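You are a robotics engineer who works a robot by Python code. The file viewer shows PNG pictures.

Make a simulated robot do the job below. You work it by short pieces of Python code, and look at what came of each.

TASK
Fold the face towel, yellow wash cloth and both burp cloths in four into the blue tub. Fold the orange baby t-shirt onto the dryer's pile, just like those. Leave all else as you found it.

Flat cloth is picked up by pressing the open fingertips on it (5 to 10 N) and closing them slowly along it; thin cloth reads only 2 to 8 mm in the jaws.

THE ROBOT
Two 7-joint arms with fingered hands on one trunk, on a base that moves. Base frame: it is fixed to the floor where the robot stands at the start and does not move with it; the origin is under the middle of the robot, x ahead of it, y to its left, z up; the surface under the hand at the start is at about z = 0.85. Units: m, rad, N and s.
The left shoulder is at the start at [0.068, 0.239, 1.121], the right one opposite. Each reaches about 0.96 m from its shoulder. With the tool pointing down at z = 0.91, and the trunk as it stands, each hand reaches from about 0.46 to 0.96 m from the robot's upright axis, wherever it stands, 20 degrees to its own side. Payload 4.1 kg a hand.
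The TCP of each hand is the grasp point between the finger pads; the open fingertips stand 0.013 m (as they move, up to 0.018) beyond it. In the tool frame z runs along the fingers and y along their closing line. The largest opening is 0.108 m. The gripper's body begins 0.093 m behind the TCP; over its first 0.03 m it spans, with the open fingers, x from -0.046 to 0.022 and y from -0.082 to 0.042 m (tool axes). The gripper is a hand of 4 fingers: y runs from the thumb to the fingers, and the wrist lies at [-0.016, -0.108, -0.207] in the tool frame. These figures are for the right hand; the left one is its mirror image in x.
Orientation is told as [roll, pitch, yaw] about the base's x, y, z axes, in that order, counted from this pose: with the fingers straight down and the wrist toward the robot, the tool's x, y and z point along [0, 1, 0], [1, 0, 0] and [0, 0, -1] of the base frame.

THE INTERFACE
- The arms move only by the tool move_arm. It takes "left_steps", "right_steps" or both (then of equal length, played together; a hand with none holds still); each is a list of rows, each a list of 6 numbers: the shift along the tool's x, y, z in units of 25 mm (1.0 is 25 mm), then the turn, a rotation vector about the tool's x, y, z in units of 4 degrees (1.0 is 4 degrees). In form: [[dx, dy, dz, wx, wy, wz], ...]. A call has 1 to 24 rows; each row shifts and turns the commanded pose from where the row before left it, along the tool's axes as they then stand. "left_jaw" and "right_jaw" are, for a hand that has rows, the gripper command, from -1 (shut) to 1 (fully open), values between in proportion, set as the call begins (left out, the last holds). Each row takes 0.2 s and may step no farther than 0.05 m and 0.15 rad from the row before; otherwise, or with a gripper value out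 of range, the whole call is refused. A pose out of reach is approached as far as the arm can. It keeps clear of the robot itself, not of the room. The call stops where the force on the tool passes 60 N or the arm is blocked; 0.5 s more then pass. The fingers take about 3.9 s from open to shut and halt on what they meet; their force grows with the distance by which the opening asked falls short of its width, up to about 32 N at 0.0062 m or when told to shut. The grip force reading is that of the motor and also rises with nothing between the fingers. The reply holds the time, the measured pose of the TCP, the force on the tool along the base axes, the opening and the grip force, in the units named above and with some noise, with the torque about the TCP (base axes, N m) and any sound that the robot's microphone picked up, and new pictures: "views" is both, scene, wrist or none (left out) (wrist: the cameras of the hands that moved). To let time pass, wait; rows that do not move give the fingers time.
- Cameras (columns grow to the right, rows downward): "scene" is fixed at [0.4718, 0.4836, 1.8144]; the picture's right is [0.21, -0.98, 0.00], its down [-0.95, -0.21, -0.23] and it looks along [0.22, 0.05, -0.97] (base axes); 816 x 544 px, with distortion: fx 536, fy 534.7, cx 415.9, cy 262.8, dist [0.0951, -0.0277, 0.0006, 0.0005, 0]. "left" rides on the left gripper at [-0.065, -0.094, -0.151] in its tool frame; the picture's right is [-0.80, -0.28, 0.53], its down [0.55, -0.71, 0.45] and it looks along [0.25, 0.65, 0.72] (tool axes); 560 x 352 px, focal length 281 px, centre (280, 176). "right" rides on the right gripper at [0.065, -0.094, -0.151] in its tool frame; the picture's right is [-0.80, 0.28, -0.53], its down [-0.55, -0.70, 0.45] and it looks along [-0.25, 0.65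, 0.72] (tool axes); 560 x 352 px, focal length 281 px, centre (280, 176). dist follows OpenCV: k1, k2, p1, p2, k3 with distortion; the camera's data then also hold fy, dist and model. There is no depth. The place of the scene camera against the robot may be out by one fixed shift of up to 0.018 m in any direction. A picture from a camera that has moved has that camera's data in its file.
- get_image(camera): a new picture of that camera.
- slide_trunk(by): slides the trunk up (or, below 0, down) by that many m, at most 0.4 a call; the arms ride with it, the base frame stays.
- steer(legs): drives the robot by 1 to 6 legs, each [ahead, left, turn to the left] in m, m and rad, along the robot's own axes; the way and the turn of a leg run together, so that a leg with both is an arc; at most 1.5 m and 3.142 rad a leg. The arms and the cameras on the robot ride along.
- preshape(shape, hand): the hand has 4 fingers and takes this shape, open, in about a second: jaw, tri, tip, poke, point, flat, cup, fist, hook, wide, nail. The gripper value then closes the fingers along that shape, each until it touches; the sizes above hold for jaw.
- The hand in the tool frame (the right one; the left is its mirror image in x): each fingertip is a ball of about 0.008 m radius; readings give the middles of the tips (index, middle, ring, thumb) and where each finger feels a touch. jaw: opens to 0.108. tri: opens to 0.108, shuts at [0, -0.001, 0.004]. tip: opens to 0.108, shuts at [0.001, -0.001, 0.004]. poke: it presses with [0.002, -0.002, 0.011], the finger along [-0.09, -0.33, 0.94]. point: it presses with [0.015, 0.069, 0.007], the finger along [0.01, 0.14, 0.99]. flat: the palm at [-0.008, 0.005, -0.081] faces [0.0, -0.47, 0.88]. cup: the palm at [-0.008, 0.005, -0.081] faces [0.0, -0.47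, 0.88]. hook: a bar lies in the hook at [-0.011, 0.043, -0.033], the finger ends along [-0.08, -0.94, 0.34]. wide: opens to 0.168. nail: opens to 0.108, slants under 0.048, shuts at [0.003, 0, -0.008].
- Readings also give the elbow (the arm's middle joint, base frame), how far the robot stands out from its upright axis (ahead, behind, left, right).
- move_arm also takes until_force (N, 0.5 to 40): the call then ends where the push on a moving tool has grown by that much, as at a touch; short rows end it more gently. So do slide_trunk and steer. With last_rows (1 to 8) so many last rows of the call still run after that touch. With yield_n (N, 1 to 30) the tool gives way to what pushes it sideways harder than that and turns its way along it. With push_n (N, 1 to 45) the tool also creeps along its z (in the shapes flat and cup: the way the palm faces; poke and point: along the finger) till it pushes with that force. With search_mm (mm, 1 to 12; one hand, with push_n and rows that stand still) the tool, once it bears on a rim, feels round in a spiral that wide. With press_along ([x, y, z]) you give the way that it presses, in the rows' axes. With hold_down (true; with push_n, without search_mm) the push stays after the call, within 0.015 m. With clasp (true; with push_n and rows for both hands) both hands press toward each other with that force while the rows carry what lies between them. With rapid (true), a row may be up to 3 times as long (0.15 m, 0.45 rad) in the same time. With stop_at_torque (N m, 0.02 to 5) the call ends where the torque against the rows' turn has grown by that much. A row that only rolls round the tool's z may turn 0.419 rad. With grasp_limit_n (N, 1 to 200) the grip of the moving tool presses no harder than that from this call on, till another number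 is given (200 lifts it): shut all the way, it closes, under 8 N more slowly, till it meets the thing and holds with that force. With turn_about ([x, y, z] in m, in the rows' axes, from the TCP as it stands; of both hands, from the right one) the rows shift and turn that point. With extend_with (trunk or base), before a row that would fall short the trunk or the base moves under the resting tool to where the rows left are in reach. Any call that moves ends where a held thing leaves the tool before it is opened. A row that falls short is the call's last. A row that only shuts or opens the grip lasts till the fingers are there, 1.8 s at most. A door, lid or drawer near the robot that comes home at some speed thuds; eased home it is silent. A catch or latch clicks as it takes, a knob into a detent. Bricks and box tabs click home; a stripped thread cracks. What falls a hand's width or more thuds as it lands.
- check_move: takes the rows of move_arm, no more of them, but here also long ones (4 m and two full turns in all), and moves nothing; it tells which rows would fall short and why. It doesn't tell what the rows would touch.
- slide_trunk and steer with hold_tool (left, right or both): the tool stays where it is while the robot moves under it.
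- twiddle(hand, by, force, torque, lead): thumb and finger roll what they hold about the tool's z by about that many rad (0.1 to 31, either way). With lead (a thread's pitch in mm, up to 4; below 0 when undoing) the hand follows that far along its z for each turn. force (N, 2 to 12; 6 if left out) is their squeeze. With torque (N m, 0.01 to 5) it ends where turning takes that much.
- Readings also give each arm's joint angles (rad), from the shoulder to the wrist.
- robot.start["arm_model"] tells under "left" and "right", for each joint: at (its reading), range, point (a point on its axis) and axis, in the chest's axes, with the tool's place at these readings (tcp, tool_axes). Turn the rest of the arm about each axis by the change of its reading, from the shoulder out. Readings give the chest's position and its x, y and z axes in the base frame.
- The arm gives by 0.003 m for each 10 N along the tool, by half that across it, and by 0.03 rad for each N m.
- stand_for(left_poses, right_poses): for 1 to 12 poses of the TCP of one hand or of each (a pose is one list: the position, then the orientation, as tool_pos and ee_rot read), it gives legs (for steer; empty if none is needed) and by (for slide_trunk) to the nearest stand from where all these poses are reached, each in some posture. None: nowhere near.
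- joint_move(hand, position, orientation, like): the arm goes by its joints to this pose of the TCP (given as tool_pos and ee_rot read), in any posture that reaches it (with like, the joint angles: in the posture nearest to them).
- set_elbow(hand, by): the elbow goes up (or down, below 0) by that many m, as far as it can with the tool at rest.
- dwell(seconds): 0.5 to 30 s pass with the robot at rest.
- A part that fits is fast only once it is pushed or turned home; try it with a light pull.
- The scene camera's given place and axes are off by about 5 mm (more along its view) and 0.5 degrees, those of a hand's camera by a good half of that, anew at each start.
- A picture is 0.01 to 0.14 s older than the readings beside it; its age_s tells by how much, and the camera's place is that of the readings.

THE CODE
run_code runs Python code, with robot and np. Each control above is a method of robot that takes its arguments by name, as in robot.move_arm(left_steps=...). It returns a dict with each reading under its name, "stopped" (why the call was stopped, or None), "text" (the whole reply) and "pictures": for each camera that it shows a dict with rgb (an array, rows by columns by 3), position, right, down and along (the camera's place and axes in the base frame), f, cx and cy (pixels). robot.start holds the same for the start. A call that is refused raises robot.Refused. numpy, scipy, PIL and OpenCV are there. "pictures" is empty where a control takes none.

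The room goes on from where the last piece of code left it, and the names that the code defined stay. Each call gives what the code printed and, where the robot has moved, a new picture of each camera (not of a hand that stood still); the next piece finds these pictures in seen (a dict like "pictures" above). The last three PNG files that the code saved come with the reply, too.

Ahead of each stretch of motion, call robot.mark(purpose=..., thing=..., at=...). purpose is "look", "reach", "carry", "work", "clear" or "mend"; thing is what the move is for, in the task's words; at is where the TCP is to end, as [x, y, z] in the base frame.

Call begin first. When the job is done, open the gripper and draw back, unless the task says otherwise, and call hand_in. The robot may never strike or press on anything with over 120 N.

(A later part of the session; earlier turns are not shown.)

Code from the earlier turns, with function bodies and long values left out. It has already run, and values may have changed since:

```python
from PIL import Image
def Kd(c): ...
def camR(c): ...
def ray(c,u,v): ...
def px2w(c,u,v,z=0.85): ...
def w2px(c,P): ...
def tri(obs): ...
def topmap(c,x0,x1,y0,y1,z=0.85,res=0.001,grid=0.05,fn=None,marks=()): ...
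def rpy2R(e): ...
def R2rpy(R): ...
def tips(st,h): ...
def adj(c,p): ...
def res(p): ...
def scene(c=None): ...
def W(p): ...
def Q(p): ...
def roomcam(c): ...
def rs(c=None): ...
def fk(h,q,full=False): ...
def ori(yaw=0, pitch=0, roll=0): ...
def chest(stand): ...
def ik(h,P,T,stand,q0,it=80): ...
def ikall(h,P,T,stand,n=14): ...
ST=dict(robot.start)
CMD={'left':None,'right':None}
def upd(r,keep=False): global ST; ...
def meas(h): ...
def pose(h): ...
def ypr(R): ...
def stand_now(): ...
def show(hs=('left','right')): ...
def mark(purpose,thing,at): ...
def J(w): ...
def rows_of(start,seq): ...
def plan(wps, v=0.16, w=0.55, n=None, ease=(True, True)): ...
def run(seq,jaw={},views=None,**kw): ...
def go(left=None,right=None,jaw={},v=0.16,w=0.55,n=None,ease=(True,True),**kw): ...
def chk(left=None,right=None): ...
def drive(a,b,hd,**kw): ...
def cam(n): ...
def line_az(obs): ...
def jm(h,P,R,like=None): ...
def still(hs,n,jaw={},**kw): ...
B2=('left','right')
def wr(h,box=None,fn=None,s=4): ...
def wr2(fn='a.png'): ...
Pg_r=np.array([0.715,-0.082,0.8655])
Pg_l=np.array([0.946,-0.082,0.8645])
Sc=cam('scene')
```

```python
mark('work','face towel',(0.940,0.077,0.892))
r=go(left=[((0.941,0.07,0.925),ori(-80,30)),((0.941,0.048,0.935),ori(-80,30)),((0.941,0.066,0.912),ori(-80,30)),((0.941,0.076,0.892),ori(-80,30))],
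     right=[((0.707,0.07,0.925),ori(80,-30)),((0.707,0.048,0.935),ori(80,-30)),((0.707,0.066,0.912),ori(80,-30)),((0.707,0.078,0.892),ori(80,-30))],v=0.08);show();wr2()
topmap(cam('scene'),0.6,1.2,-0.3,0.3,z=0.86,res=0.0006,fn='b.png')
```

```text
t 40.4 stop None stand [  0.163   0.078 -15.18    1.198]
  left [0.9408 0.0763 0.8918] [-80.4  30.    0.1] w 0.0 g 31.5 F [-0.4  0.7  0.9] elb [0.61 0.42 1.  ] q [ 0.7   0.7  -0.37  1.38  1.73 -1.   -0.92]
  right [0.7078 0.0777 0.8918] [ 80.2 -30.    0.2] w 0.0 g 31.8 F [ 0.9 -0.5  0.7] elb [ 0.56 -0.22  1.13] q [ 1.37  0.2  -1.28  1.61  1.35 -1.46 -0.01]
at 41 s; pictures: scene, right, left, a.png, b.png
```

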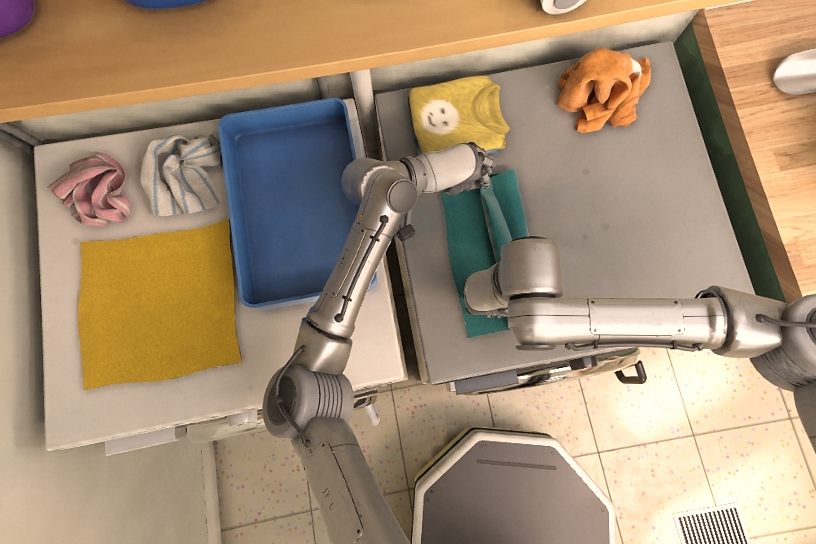

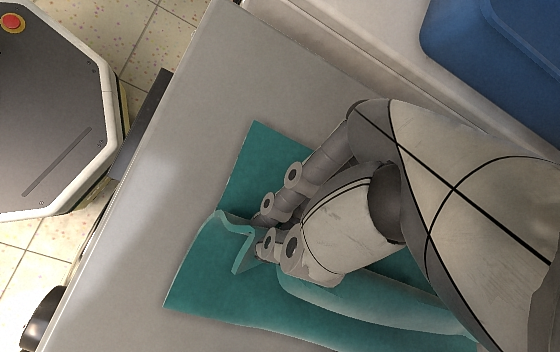

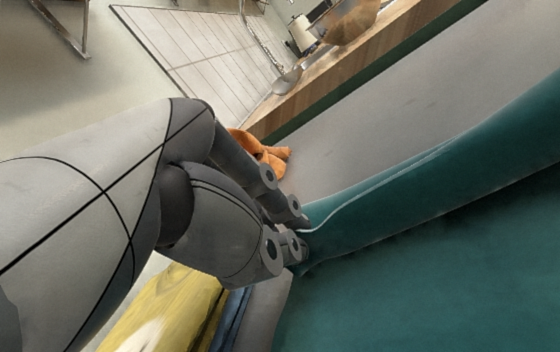

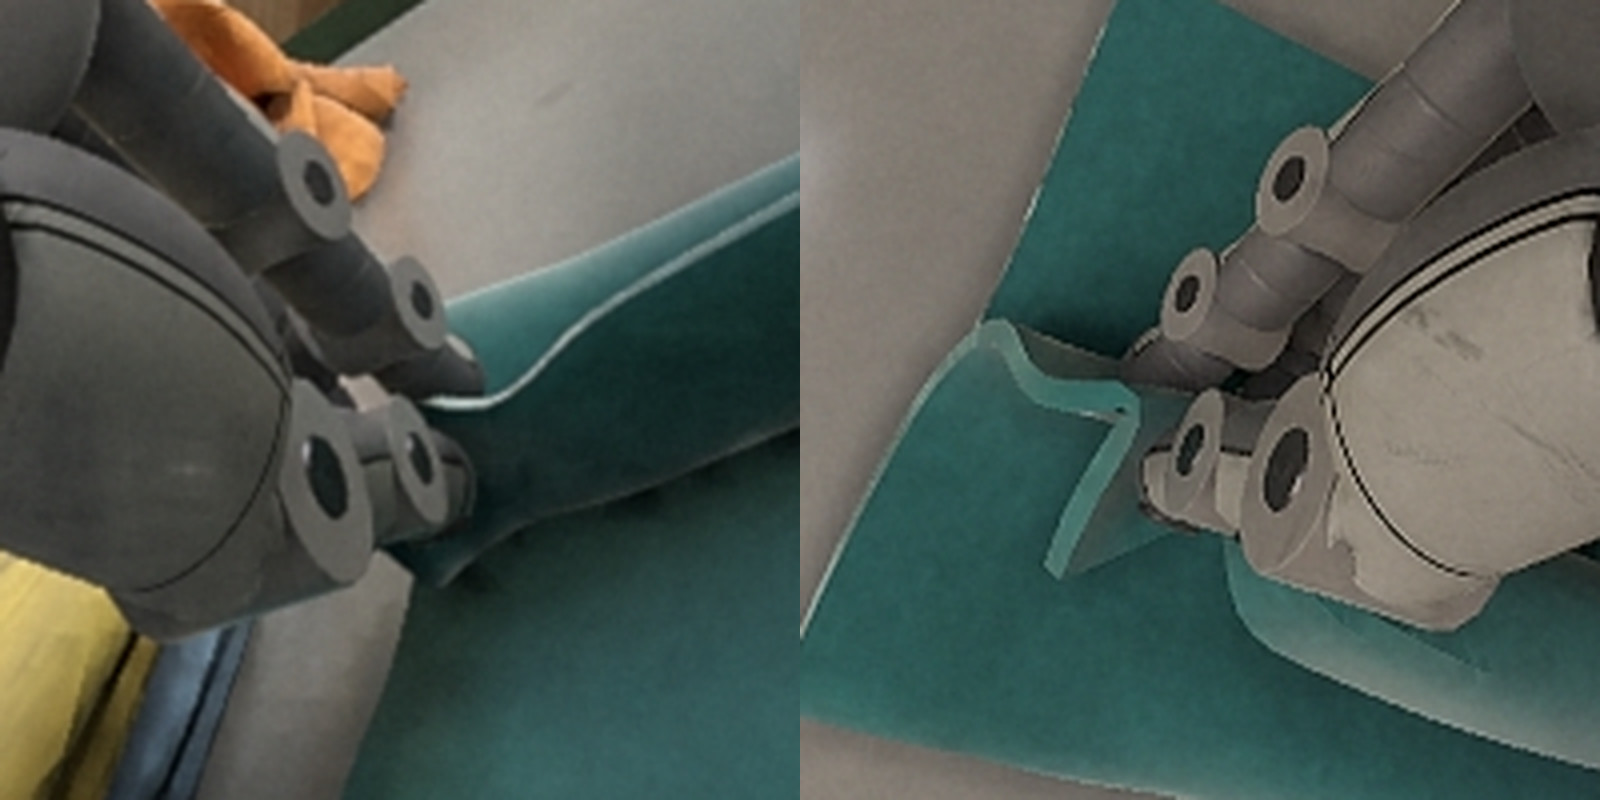

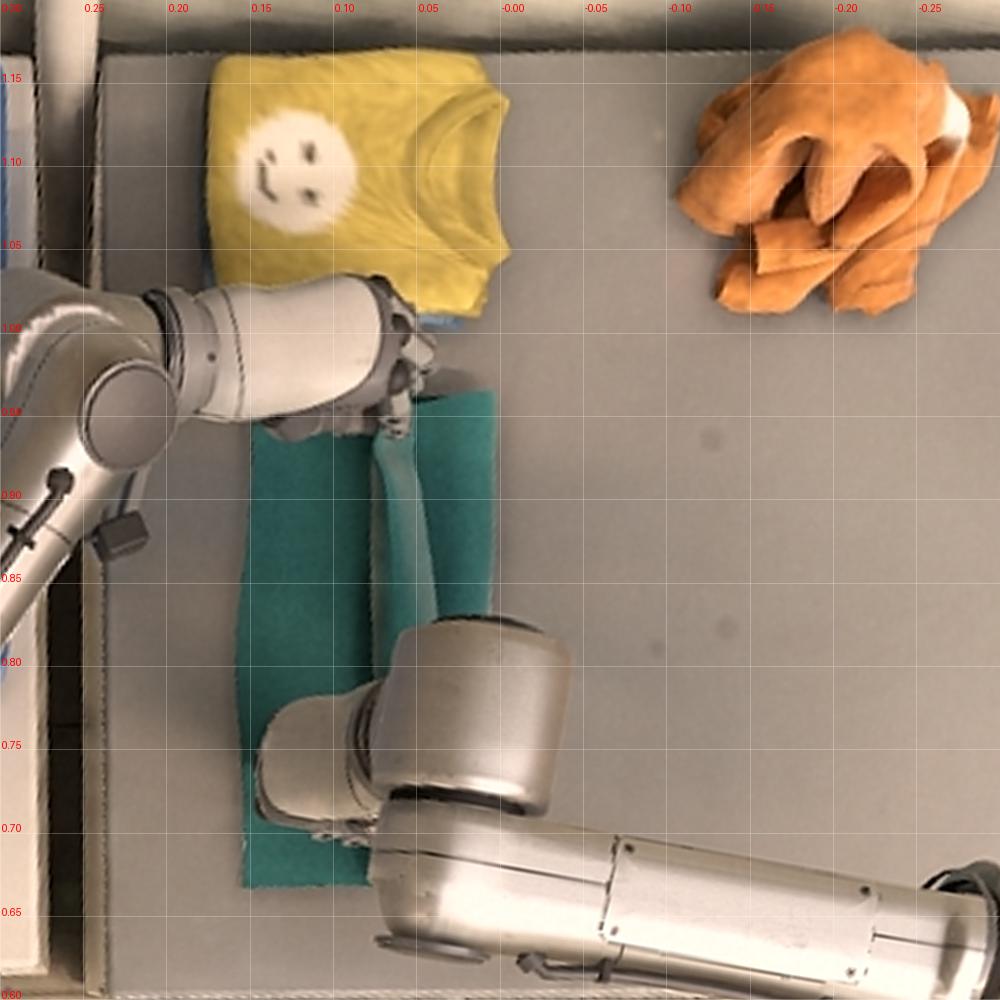

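```python
mark('clear','face towel',(0.93,0.165,0.93))
r=go(left=[((0.941,0.090,0.881),ori(-80,25)),((0.940,0.115,0.877),ori(-80,10)),((0.939,0.15,0.884),ori(-78,0)),((0.925,0.17,0.935),ori(-70,0))],
     right=[((0.707,0.092,0.881),ori(80,-25)),((0.707,0.117,0.877),ori(80,-10)),((0.707,0.152,0.884),ori(78,0)),((0.70,0.15,0.935),ori(70,0))],jaw={'left':0.035,'right':0.035},v=0.07,w=0.45);show();wr2()
topmap(cam('scene'),0.6,1.2,-0.3,0.3,z=0.856,res=0.0006,fn='b.png')
```

```text
t 43.5 stop None stand [  0.163   0.078 -15.18    1.199]
  left [0.9248 0.1697 0.9351] [-69.9   0.1   0.3] w 0.0355 g 0.0 F [ 1.4  0.9 -0.7] elb [0.62 0.47 1.08] q [ 0.83  0.94 -0.59  1.63  1.42 -1.21 -0.33]
  right [0.6992 0.1502 0.9356] [70.1  0.2  0.1] w 0.0363 g 0.1 F [-1.2  0.1  0.1] elb [ 0.54 -0.26  1.07] q [ 1.17  0.26 -1.12  1.86  1.08 -1.17  0.23]
at 44 s; pictures: scene, right, left, a.png, b.png
```

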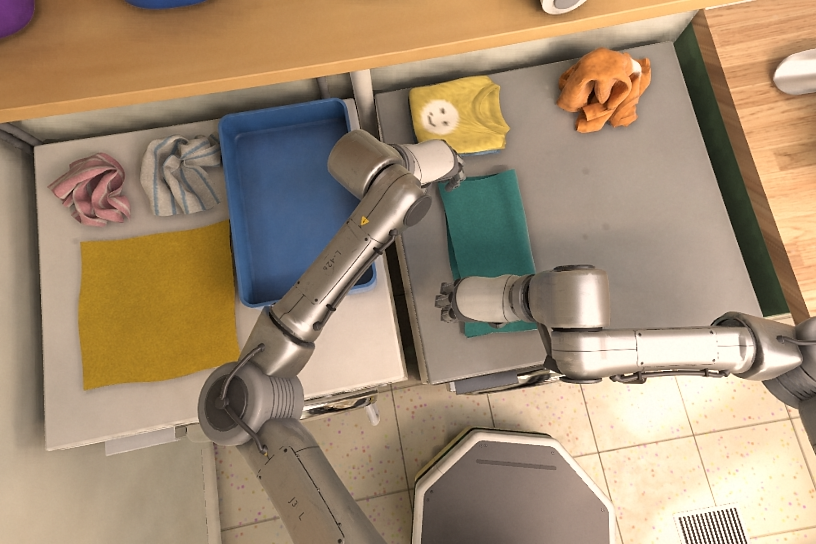

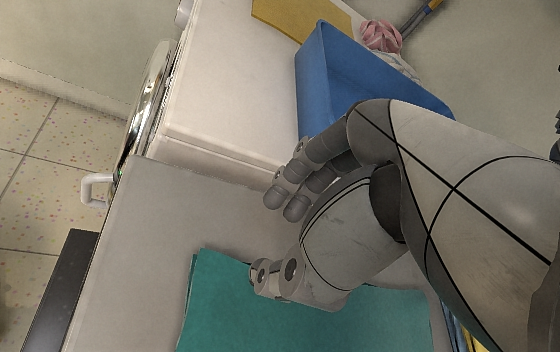

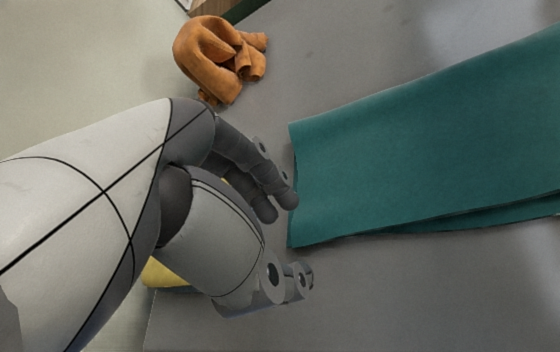

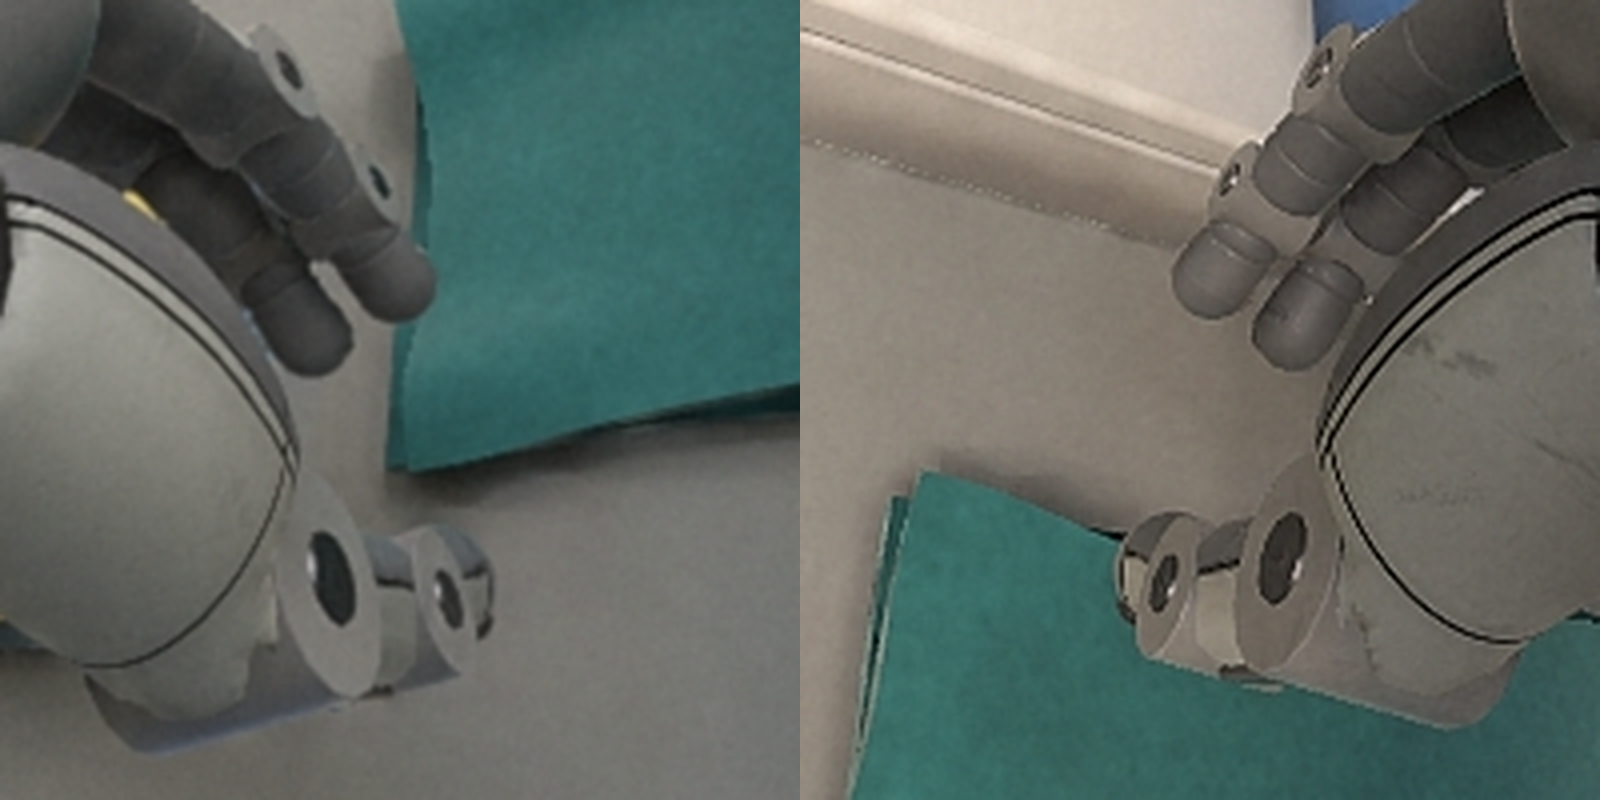

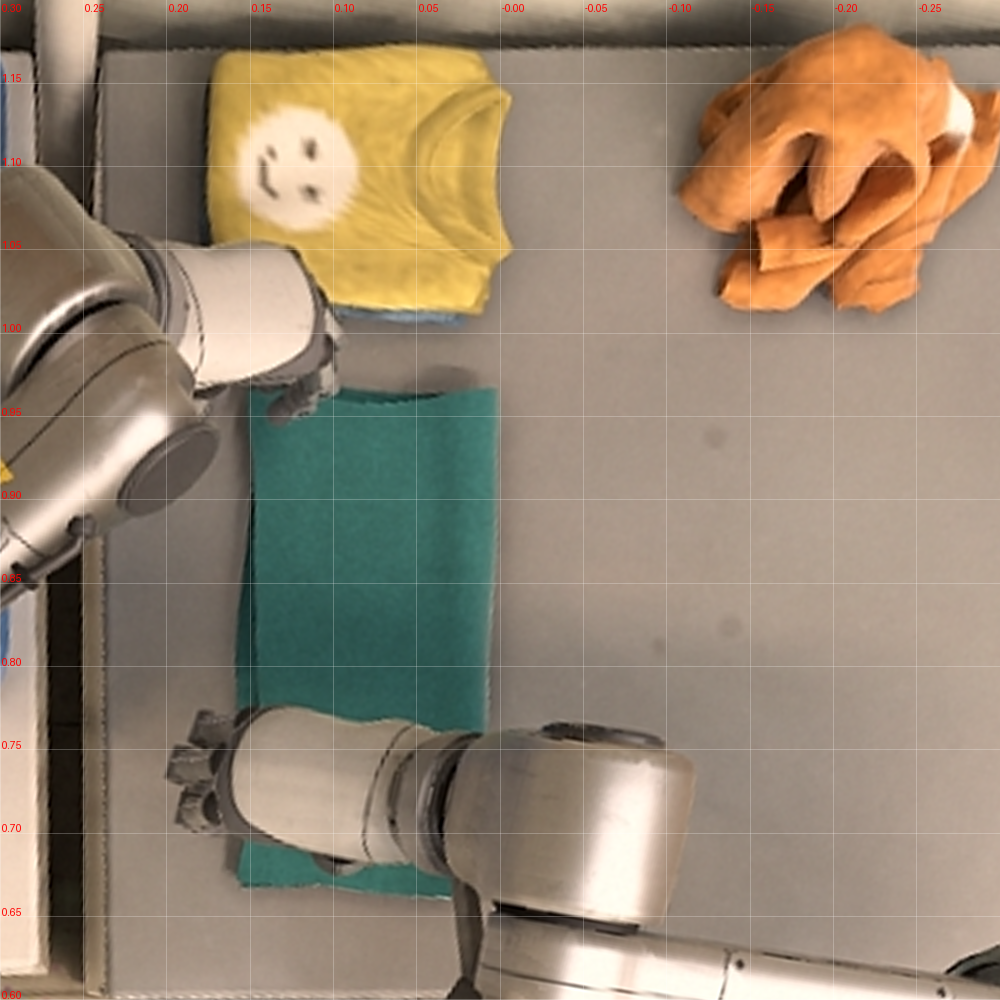

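```python
def pinch(hs,w,f=7,n1=5):
    r=still(hs,n1,push_n=f)
    for k in range(2):
        if min(ST[h+'_ft_force'][2] for h in hs)<f-2.5: r=still(hs,4,push_n=f)
    show(hs)
    r=still(hs,max(4,int(w/0.108*3.9/0.2)-2),jaw={h:0 for h in hs},push_n=f);show(hs);print([ST[h+'_fingertips'] for h in hs])
    for h in hs:
        P,R=meas(h);CMD[h]=(P+R[:,2]*0.004,R)
    return r
Pc=np.array([0.815,0.078,0.8685])
mark('reach','face towel',Pc)
r=go(left=[((0.89,0.16,0.945),ori(-45)),((0.83,0.10,0.925),ori(-8)),(Pc+[0,0,0.02],ori(-1)),(Pc,ori(-1))],
     right=[((0.67,0.02,0.96),ori(58)),((0.64,-0.13,0.99),ori(42)),((0.635,-0.16,1.0),ori(38)),((0.63,-0.18,1.0),ori(35))],jaw={'left':0.076,'right':0.058},v=0.16);show()
pinch(['left'],0.076);wr('left',(150,100,500,352),'a.png',3)
topmap(cam('scene'),0.6,1.2,-0.3,0.3,z=0.856,res=0.0006,fn='b.png')
```

```text
t 47.5 stop None stand [  0.163   0.078 -15.18    1.199]
  left [0.8144 0.0776 0.8691] [-0.9 -0.   0. ] w 0.076 g 0.0 F [ 0.4 -0.7  2.7] elb [0.59 0.4  0.97] q [ 0.66  0.64 -0.84  2.03  0.31 -1.71  1.31]
  right [ 0.6299 -0.1803  1.0004] [35.1 -0.2 -0.2] w 0.0566 g 0.1 F [-0.7 -0.7 -1.3] elb [ 0.34 -0.51  1.11] q [ 0.86  1.05 -0.77  2.44  1.11 -1.27  0.58]
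t 48.6 stop None stand [  0.163   0.078 -15.18    1.199]
  left [0.8149 0.078  0.8671] [-0.9  0.2 -0. ] w 0.0776 g 0.1 F [-0.   0.7  6.5] elb [0.59 0.4  0.97] q [ 0.66  0.64 -0.85  2.02  0.31 -1.7   1.31]
t 55.0 stop None stand [  0.163   0.078 -15.18    1.199]
  left [0.8144 0.0782 0.8676] [-0.9 -0.1  0.1] w 0.0 g 31.8 F [0.4 1.1 7.3] elb [0.59 0.4  0.97] q [ 0.66  0.64 -0.84  2.02  0.31 -1.71  1.31]
[[[-0.0094, 0.002, 0.004], [0.0091, 0.0028, 0.0049], [0.0285, 0.0018, 0.0009], [0.0002, -0.0178, 0.0025]]]
at 55 s; pictures: scene, right, left, a.png, b.png
```

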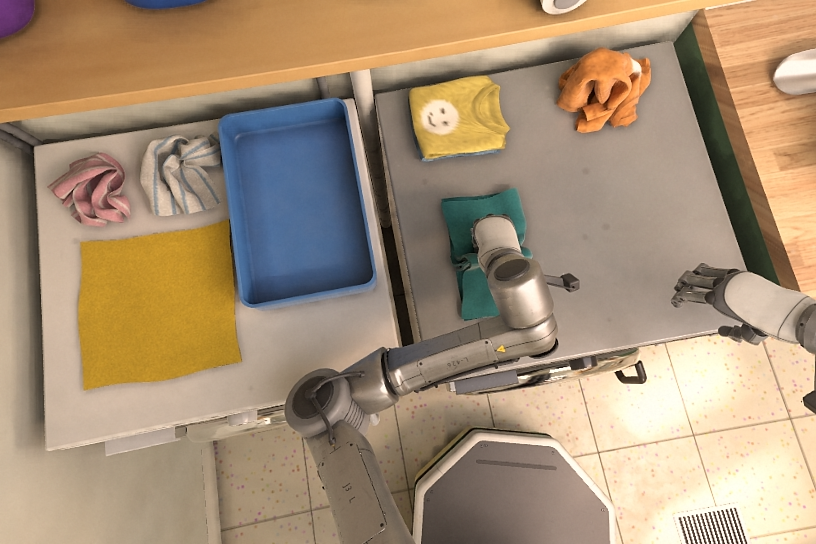

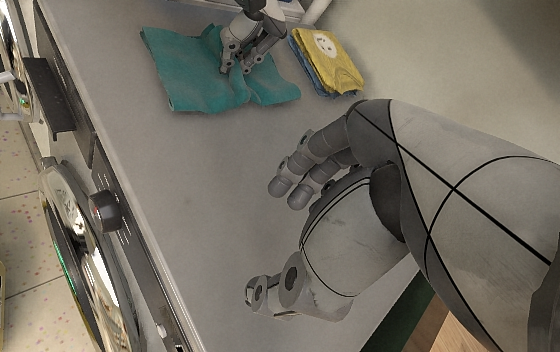

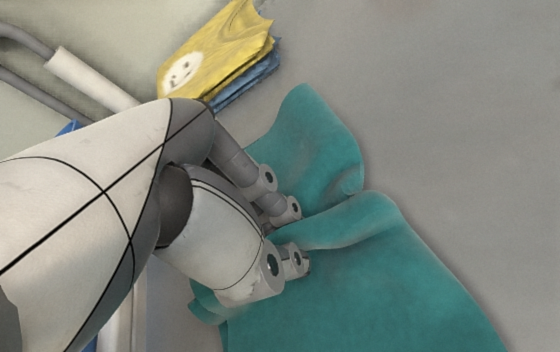

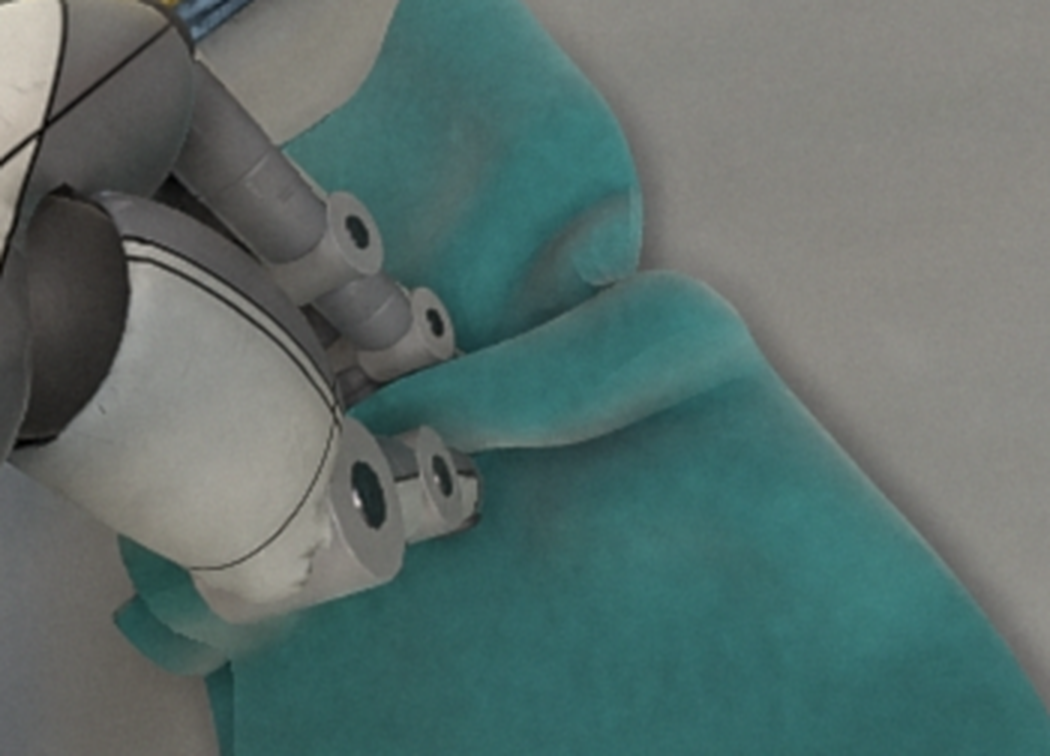

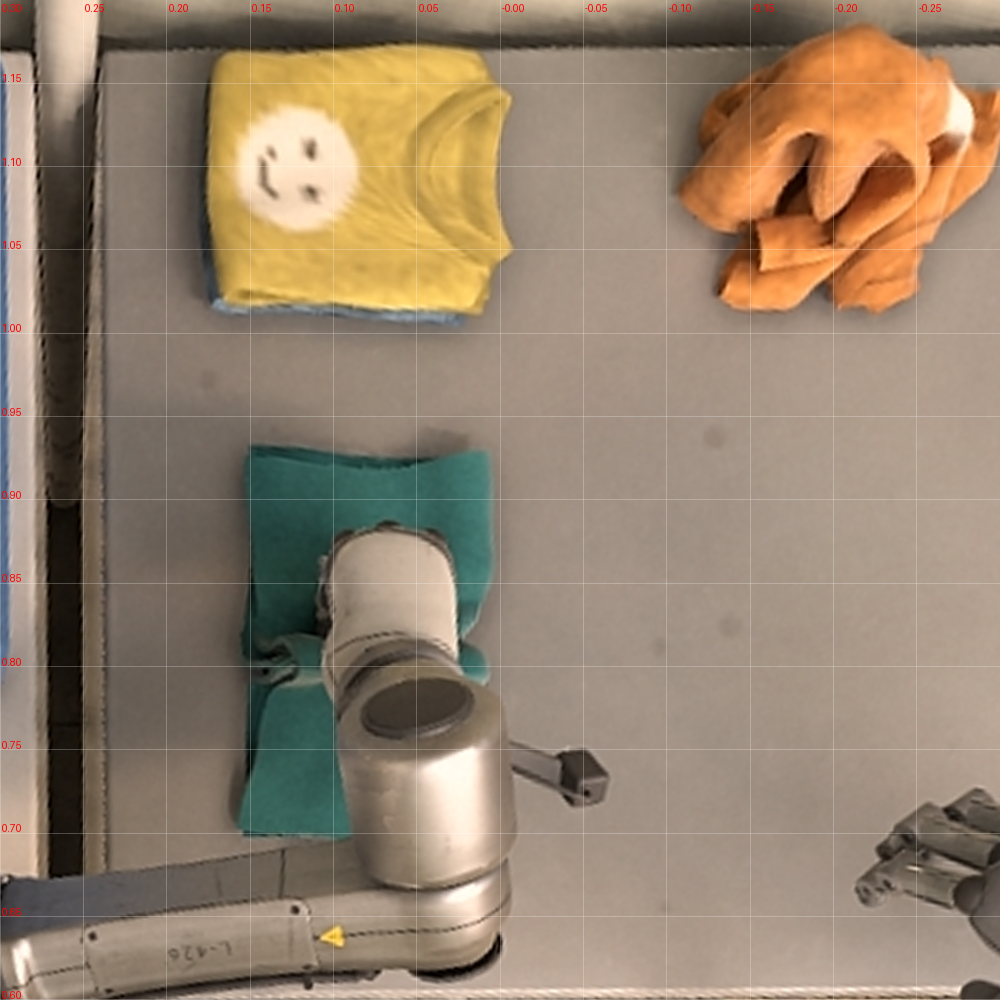

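```python
mark('carry','face towel',(0.91,0.41,0.89))
r=go(left=[((0.814,0.078,0.92),ori(-1)),((0.814,0.085,1.0),ori(-1)),((0.812,0.14,1.06),ori(-1))],v=0.12);show(['left']);print(ST['left_fingertips'])
Image.fromarray(cam('right')['rgb']).resize((1120,704),Image.LANCZOS).save('a.png')
```

```text
t 57.6 stop None stand [  0.163   0.078 -15.18    1.199]
  left [0.8129 0.1414 1.0616] [-0.8 -0.1  0. ] w 0.0 g 32.0 F [ 0.5 -0.2 -1.6] elb [0.64 0.48 1.15] q [ 1.03  1.04 -0.8   2.27  0.9  -1.8   1.47]
[[-0.0094, 0.002, 0.004], [0.0091, 0.0028, 0.0049], [0.0285, 0.0018, 0.0009], [-0.0001, -0.0183, 0.0028]]
at 58 s; pictures: scene, left, a.png
```

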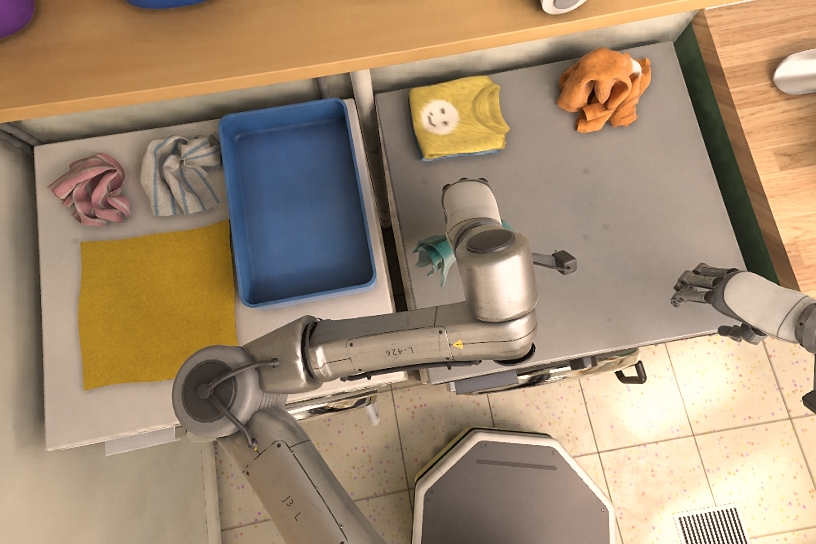

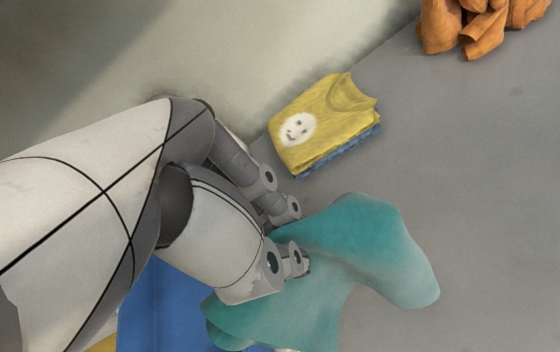

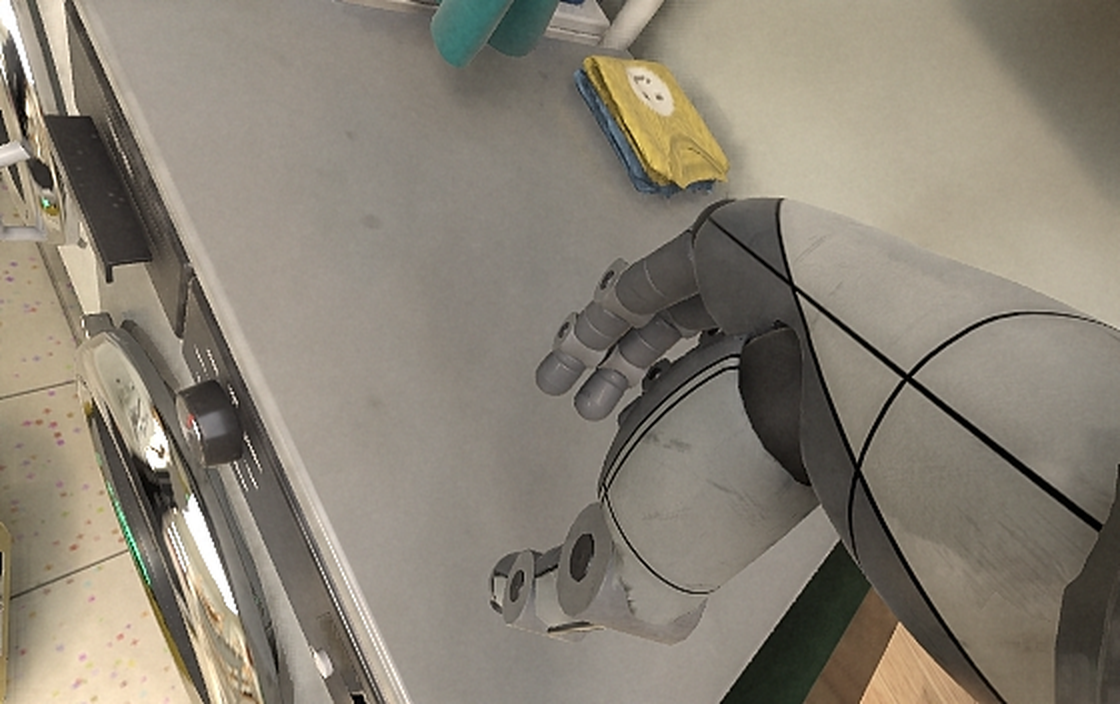

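```python
Sc=cam('scene')
topmap(Sc,0.7,1.2,0.2,0.65,z=0.926,res=0.0005,fn='a.png')
pth=[((0.77,0.26,1.06),ori(0)),((0.73,0.385,1.03),ori(0)),((0.76,0.405,0.995),ori(0)),((0.82,0.405,0.972),ori(0,-8)),((0.875,0.405,0.945),ori(0,-18)),((0.905,0.405,0.912),ori(0,-25)),((0.915,0.405,0.89),ori(0,-25))]
chk(left=pth)
```

```text
every row is in reach
left fingertips at the last pose, as now bent (base frame): [[0.692, 0.718, 0.885], [0.686, 0.735, 0.884], [0.679, 0.753, 0.888], [0.673, 0.72, 0.894]]
at 60 s; pictures: scene, a.png
```

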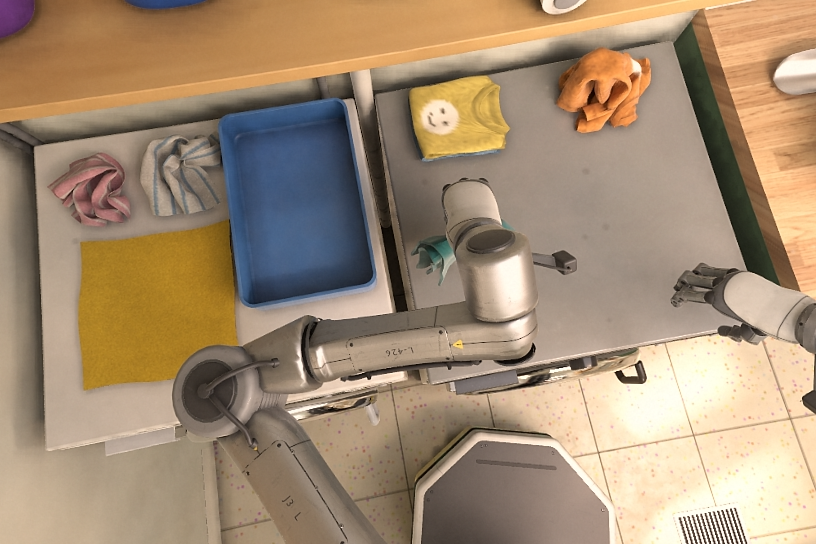

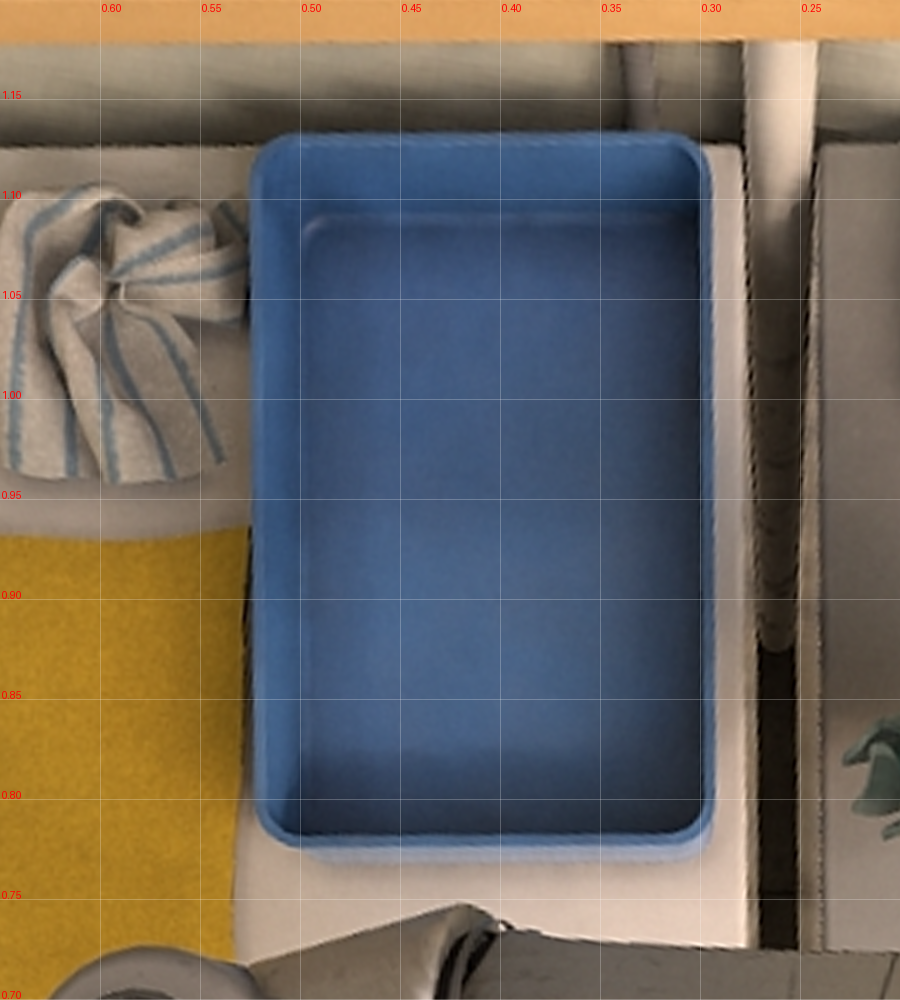

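```python
mark('carry','face towel',(0.915,0.407,0.89))
pth=[((0.765,0.26,1.06),ori(0)),((0.725,0.385,1.03),ori(0)),((0.755,0.407,1.0),ori(0)),((0.82,0.407,0.975),ori(0,-8)),((0.862,0.407,0.952),ori(0,-15))]
r=go(left=pth,v=0.13);show(['left'])
Image.fromarray(cam('scene')['rgb']).crop((190,90,420,380)).resize((920,1160),Image.LANCZOS).save('a.png')
```

```text
t 65.0 stop None stand [  0.163   0.078 -15.18    1.199]
  left [0.8642 0.4055 0.9513] [ -0.3 -15.   -0.1] w 0.0 g 32.4 F [ 1.9  0.4 -0.9] elb [0.53 0.56 1.04] q [ 0.42  1.03 -0.11  1.87  0.93 -1.71  0.66]
at 65 s; pictures: scene, left, a.png
```

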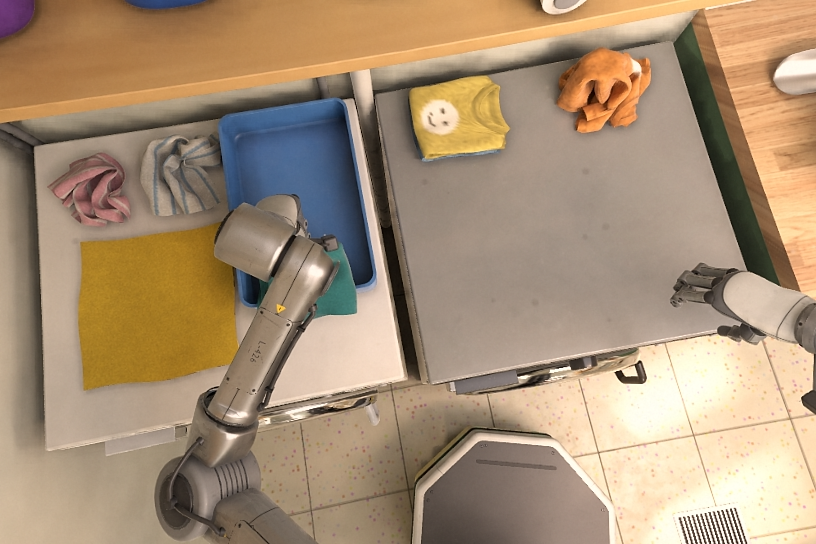

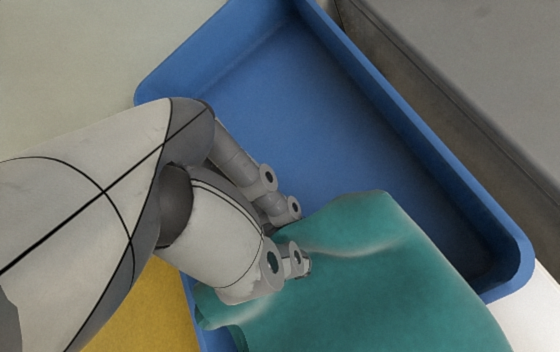

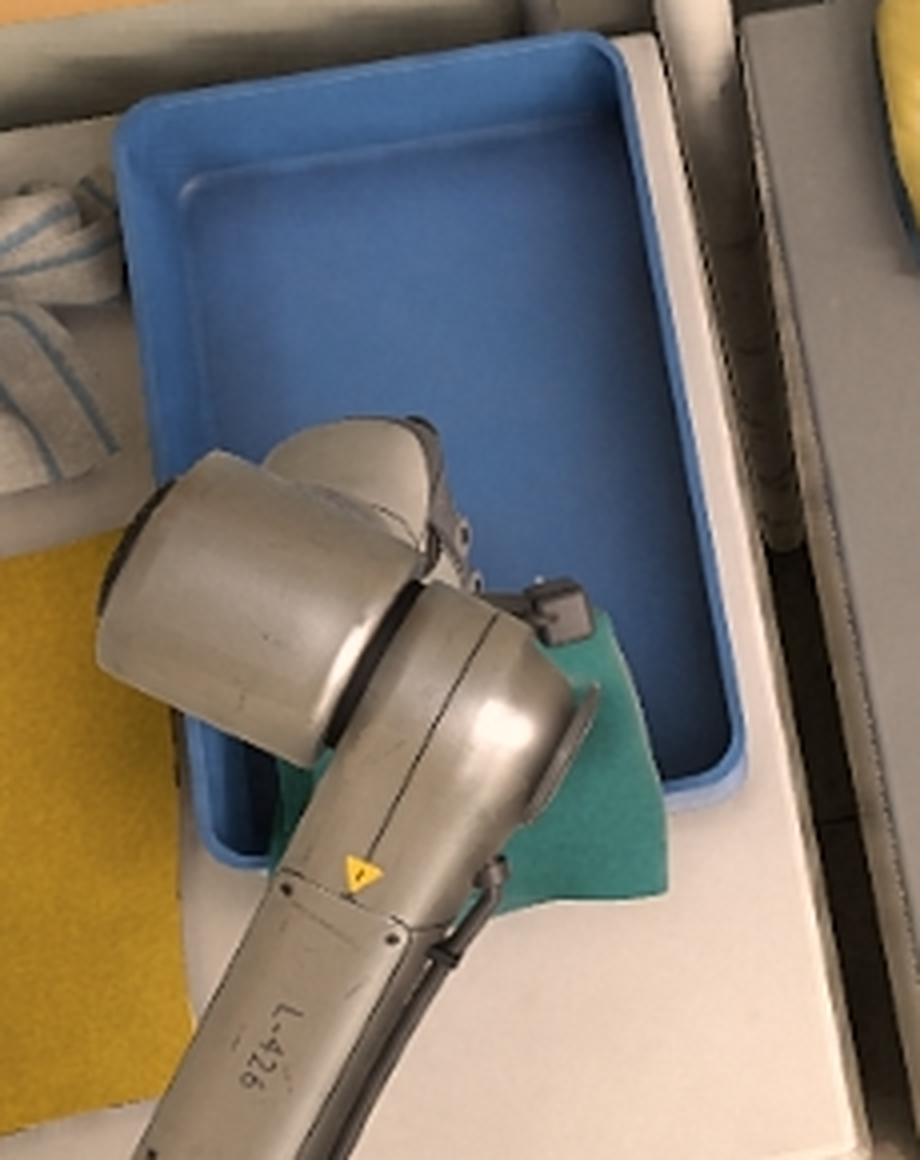

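```python
r=go(left=[((0.90,0.407,0.938),ori(0,-22)),((0.925,0.407,0.912),ori(0,-27)),((0.93,0.407,0.886),ori(0,-30))],v=0.08);show(['left'])
Image.fromarray(cam('scene')['rgb']).crop((190,90,420,380)).resize((920,1160),Image.LANCZOS).save('a.png')
```

```text
t 70.5 stop None stand [  0.163   0.078 -15.18    1.199]
  left [0.9302 0.4068 0.8869] [ -0.1 -29.9   0.1] w 0.0 g 32.1 F [3.2 1.8 1.6] elb [0.6  0.48 1.06] q [ 0.72  0.91 -0.34  1.29  0.96 -1.7   0.44]
at 71 s; pictures: scene, left, a.png
```

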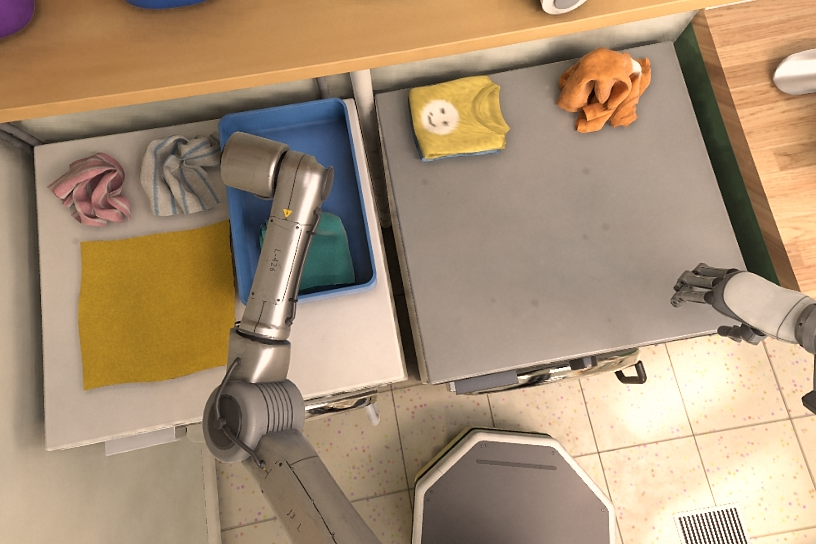

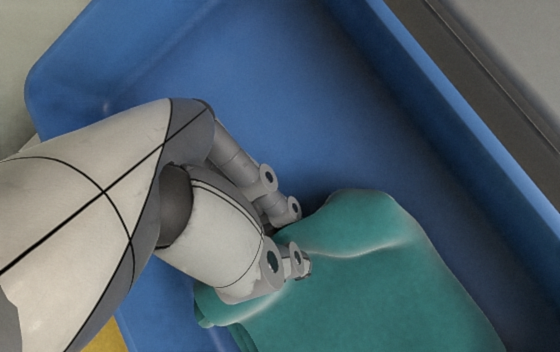

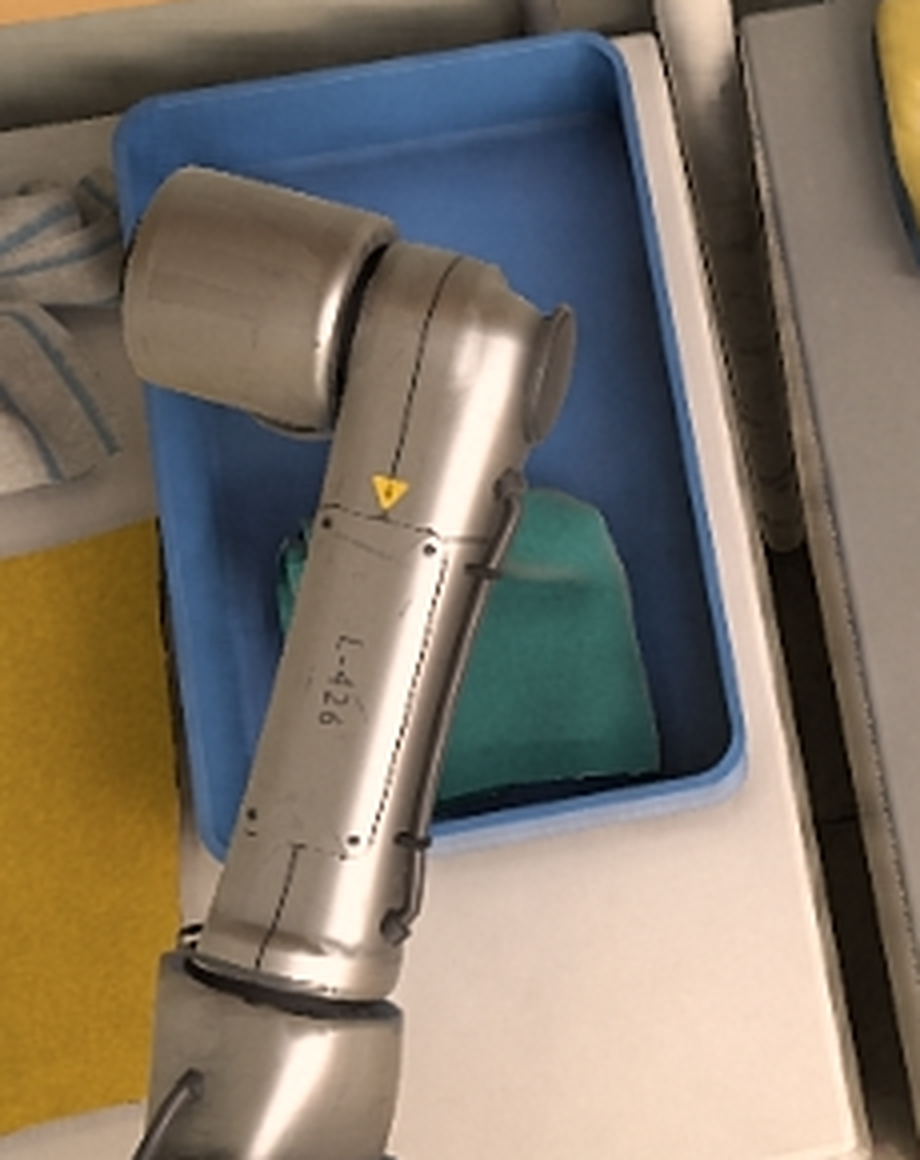

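```python
Sc=cam('scene');q=ST['left_joint angles'];c,Rb=chest(stand_now());p,t,pts,ax=fk('left',q,True);wc=Rb@pts[5]+c
print('wrist',wc,w2px(Sc,wc),[px2w(Sc,*u,wc[2])-wc for u in [(221,152),(333,178)]])
mark('clear','face towel',(0.76,0.52,1.03))
r=go(left=[((0.936,0.407,0.889),ori(0,-26)),((0.955,0.407,0.897),ori(0,-14)),((0.958,0.407,0.94),ori(0,0)),((0.89,0.43,0.985),ori(0,5)),((0.76,0.52,1.03),ori(0,0))],jaw={'left':0.058},v=0.11,w=0.4);show(['left'])
topmap(cam('scene'),0.7,1.2,0.2,0.65,z=0.866,res=0.0005,fn='a.png')
```

```text
wrist [0.9377 0.4216 1.1238] [[256.1531 161.8097]] [array([0.0223, 0.045 , 0.    ]), array([-0.0414, -0.0997,  0.    ])]
t 74.9 stop None stand [  0.163   0.078 -15.18    1.199]
  left [0.7593 0.5205 1.029 ] [-0.1  0.2 -0.2] w 0.0581 g 0.1 F [ 1.1  1.1 -1.1] elb [0.38 0.64 1.05] q [-0.14  1.13  0.53  2.22  1.03 -1.58  0.56]
at 75 s; pictures: scene, left, a.png
```

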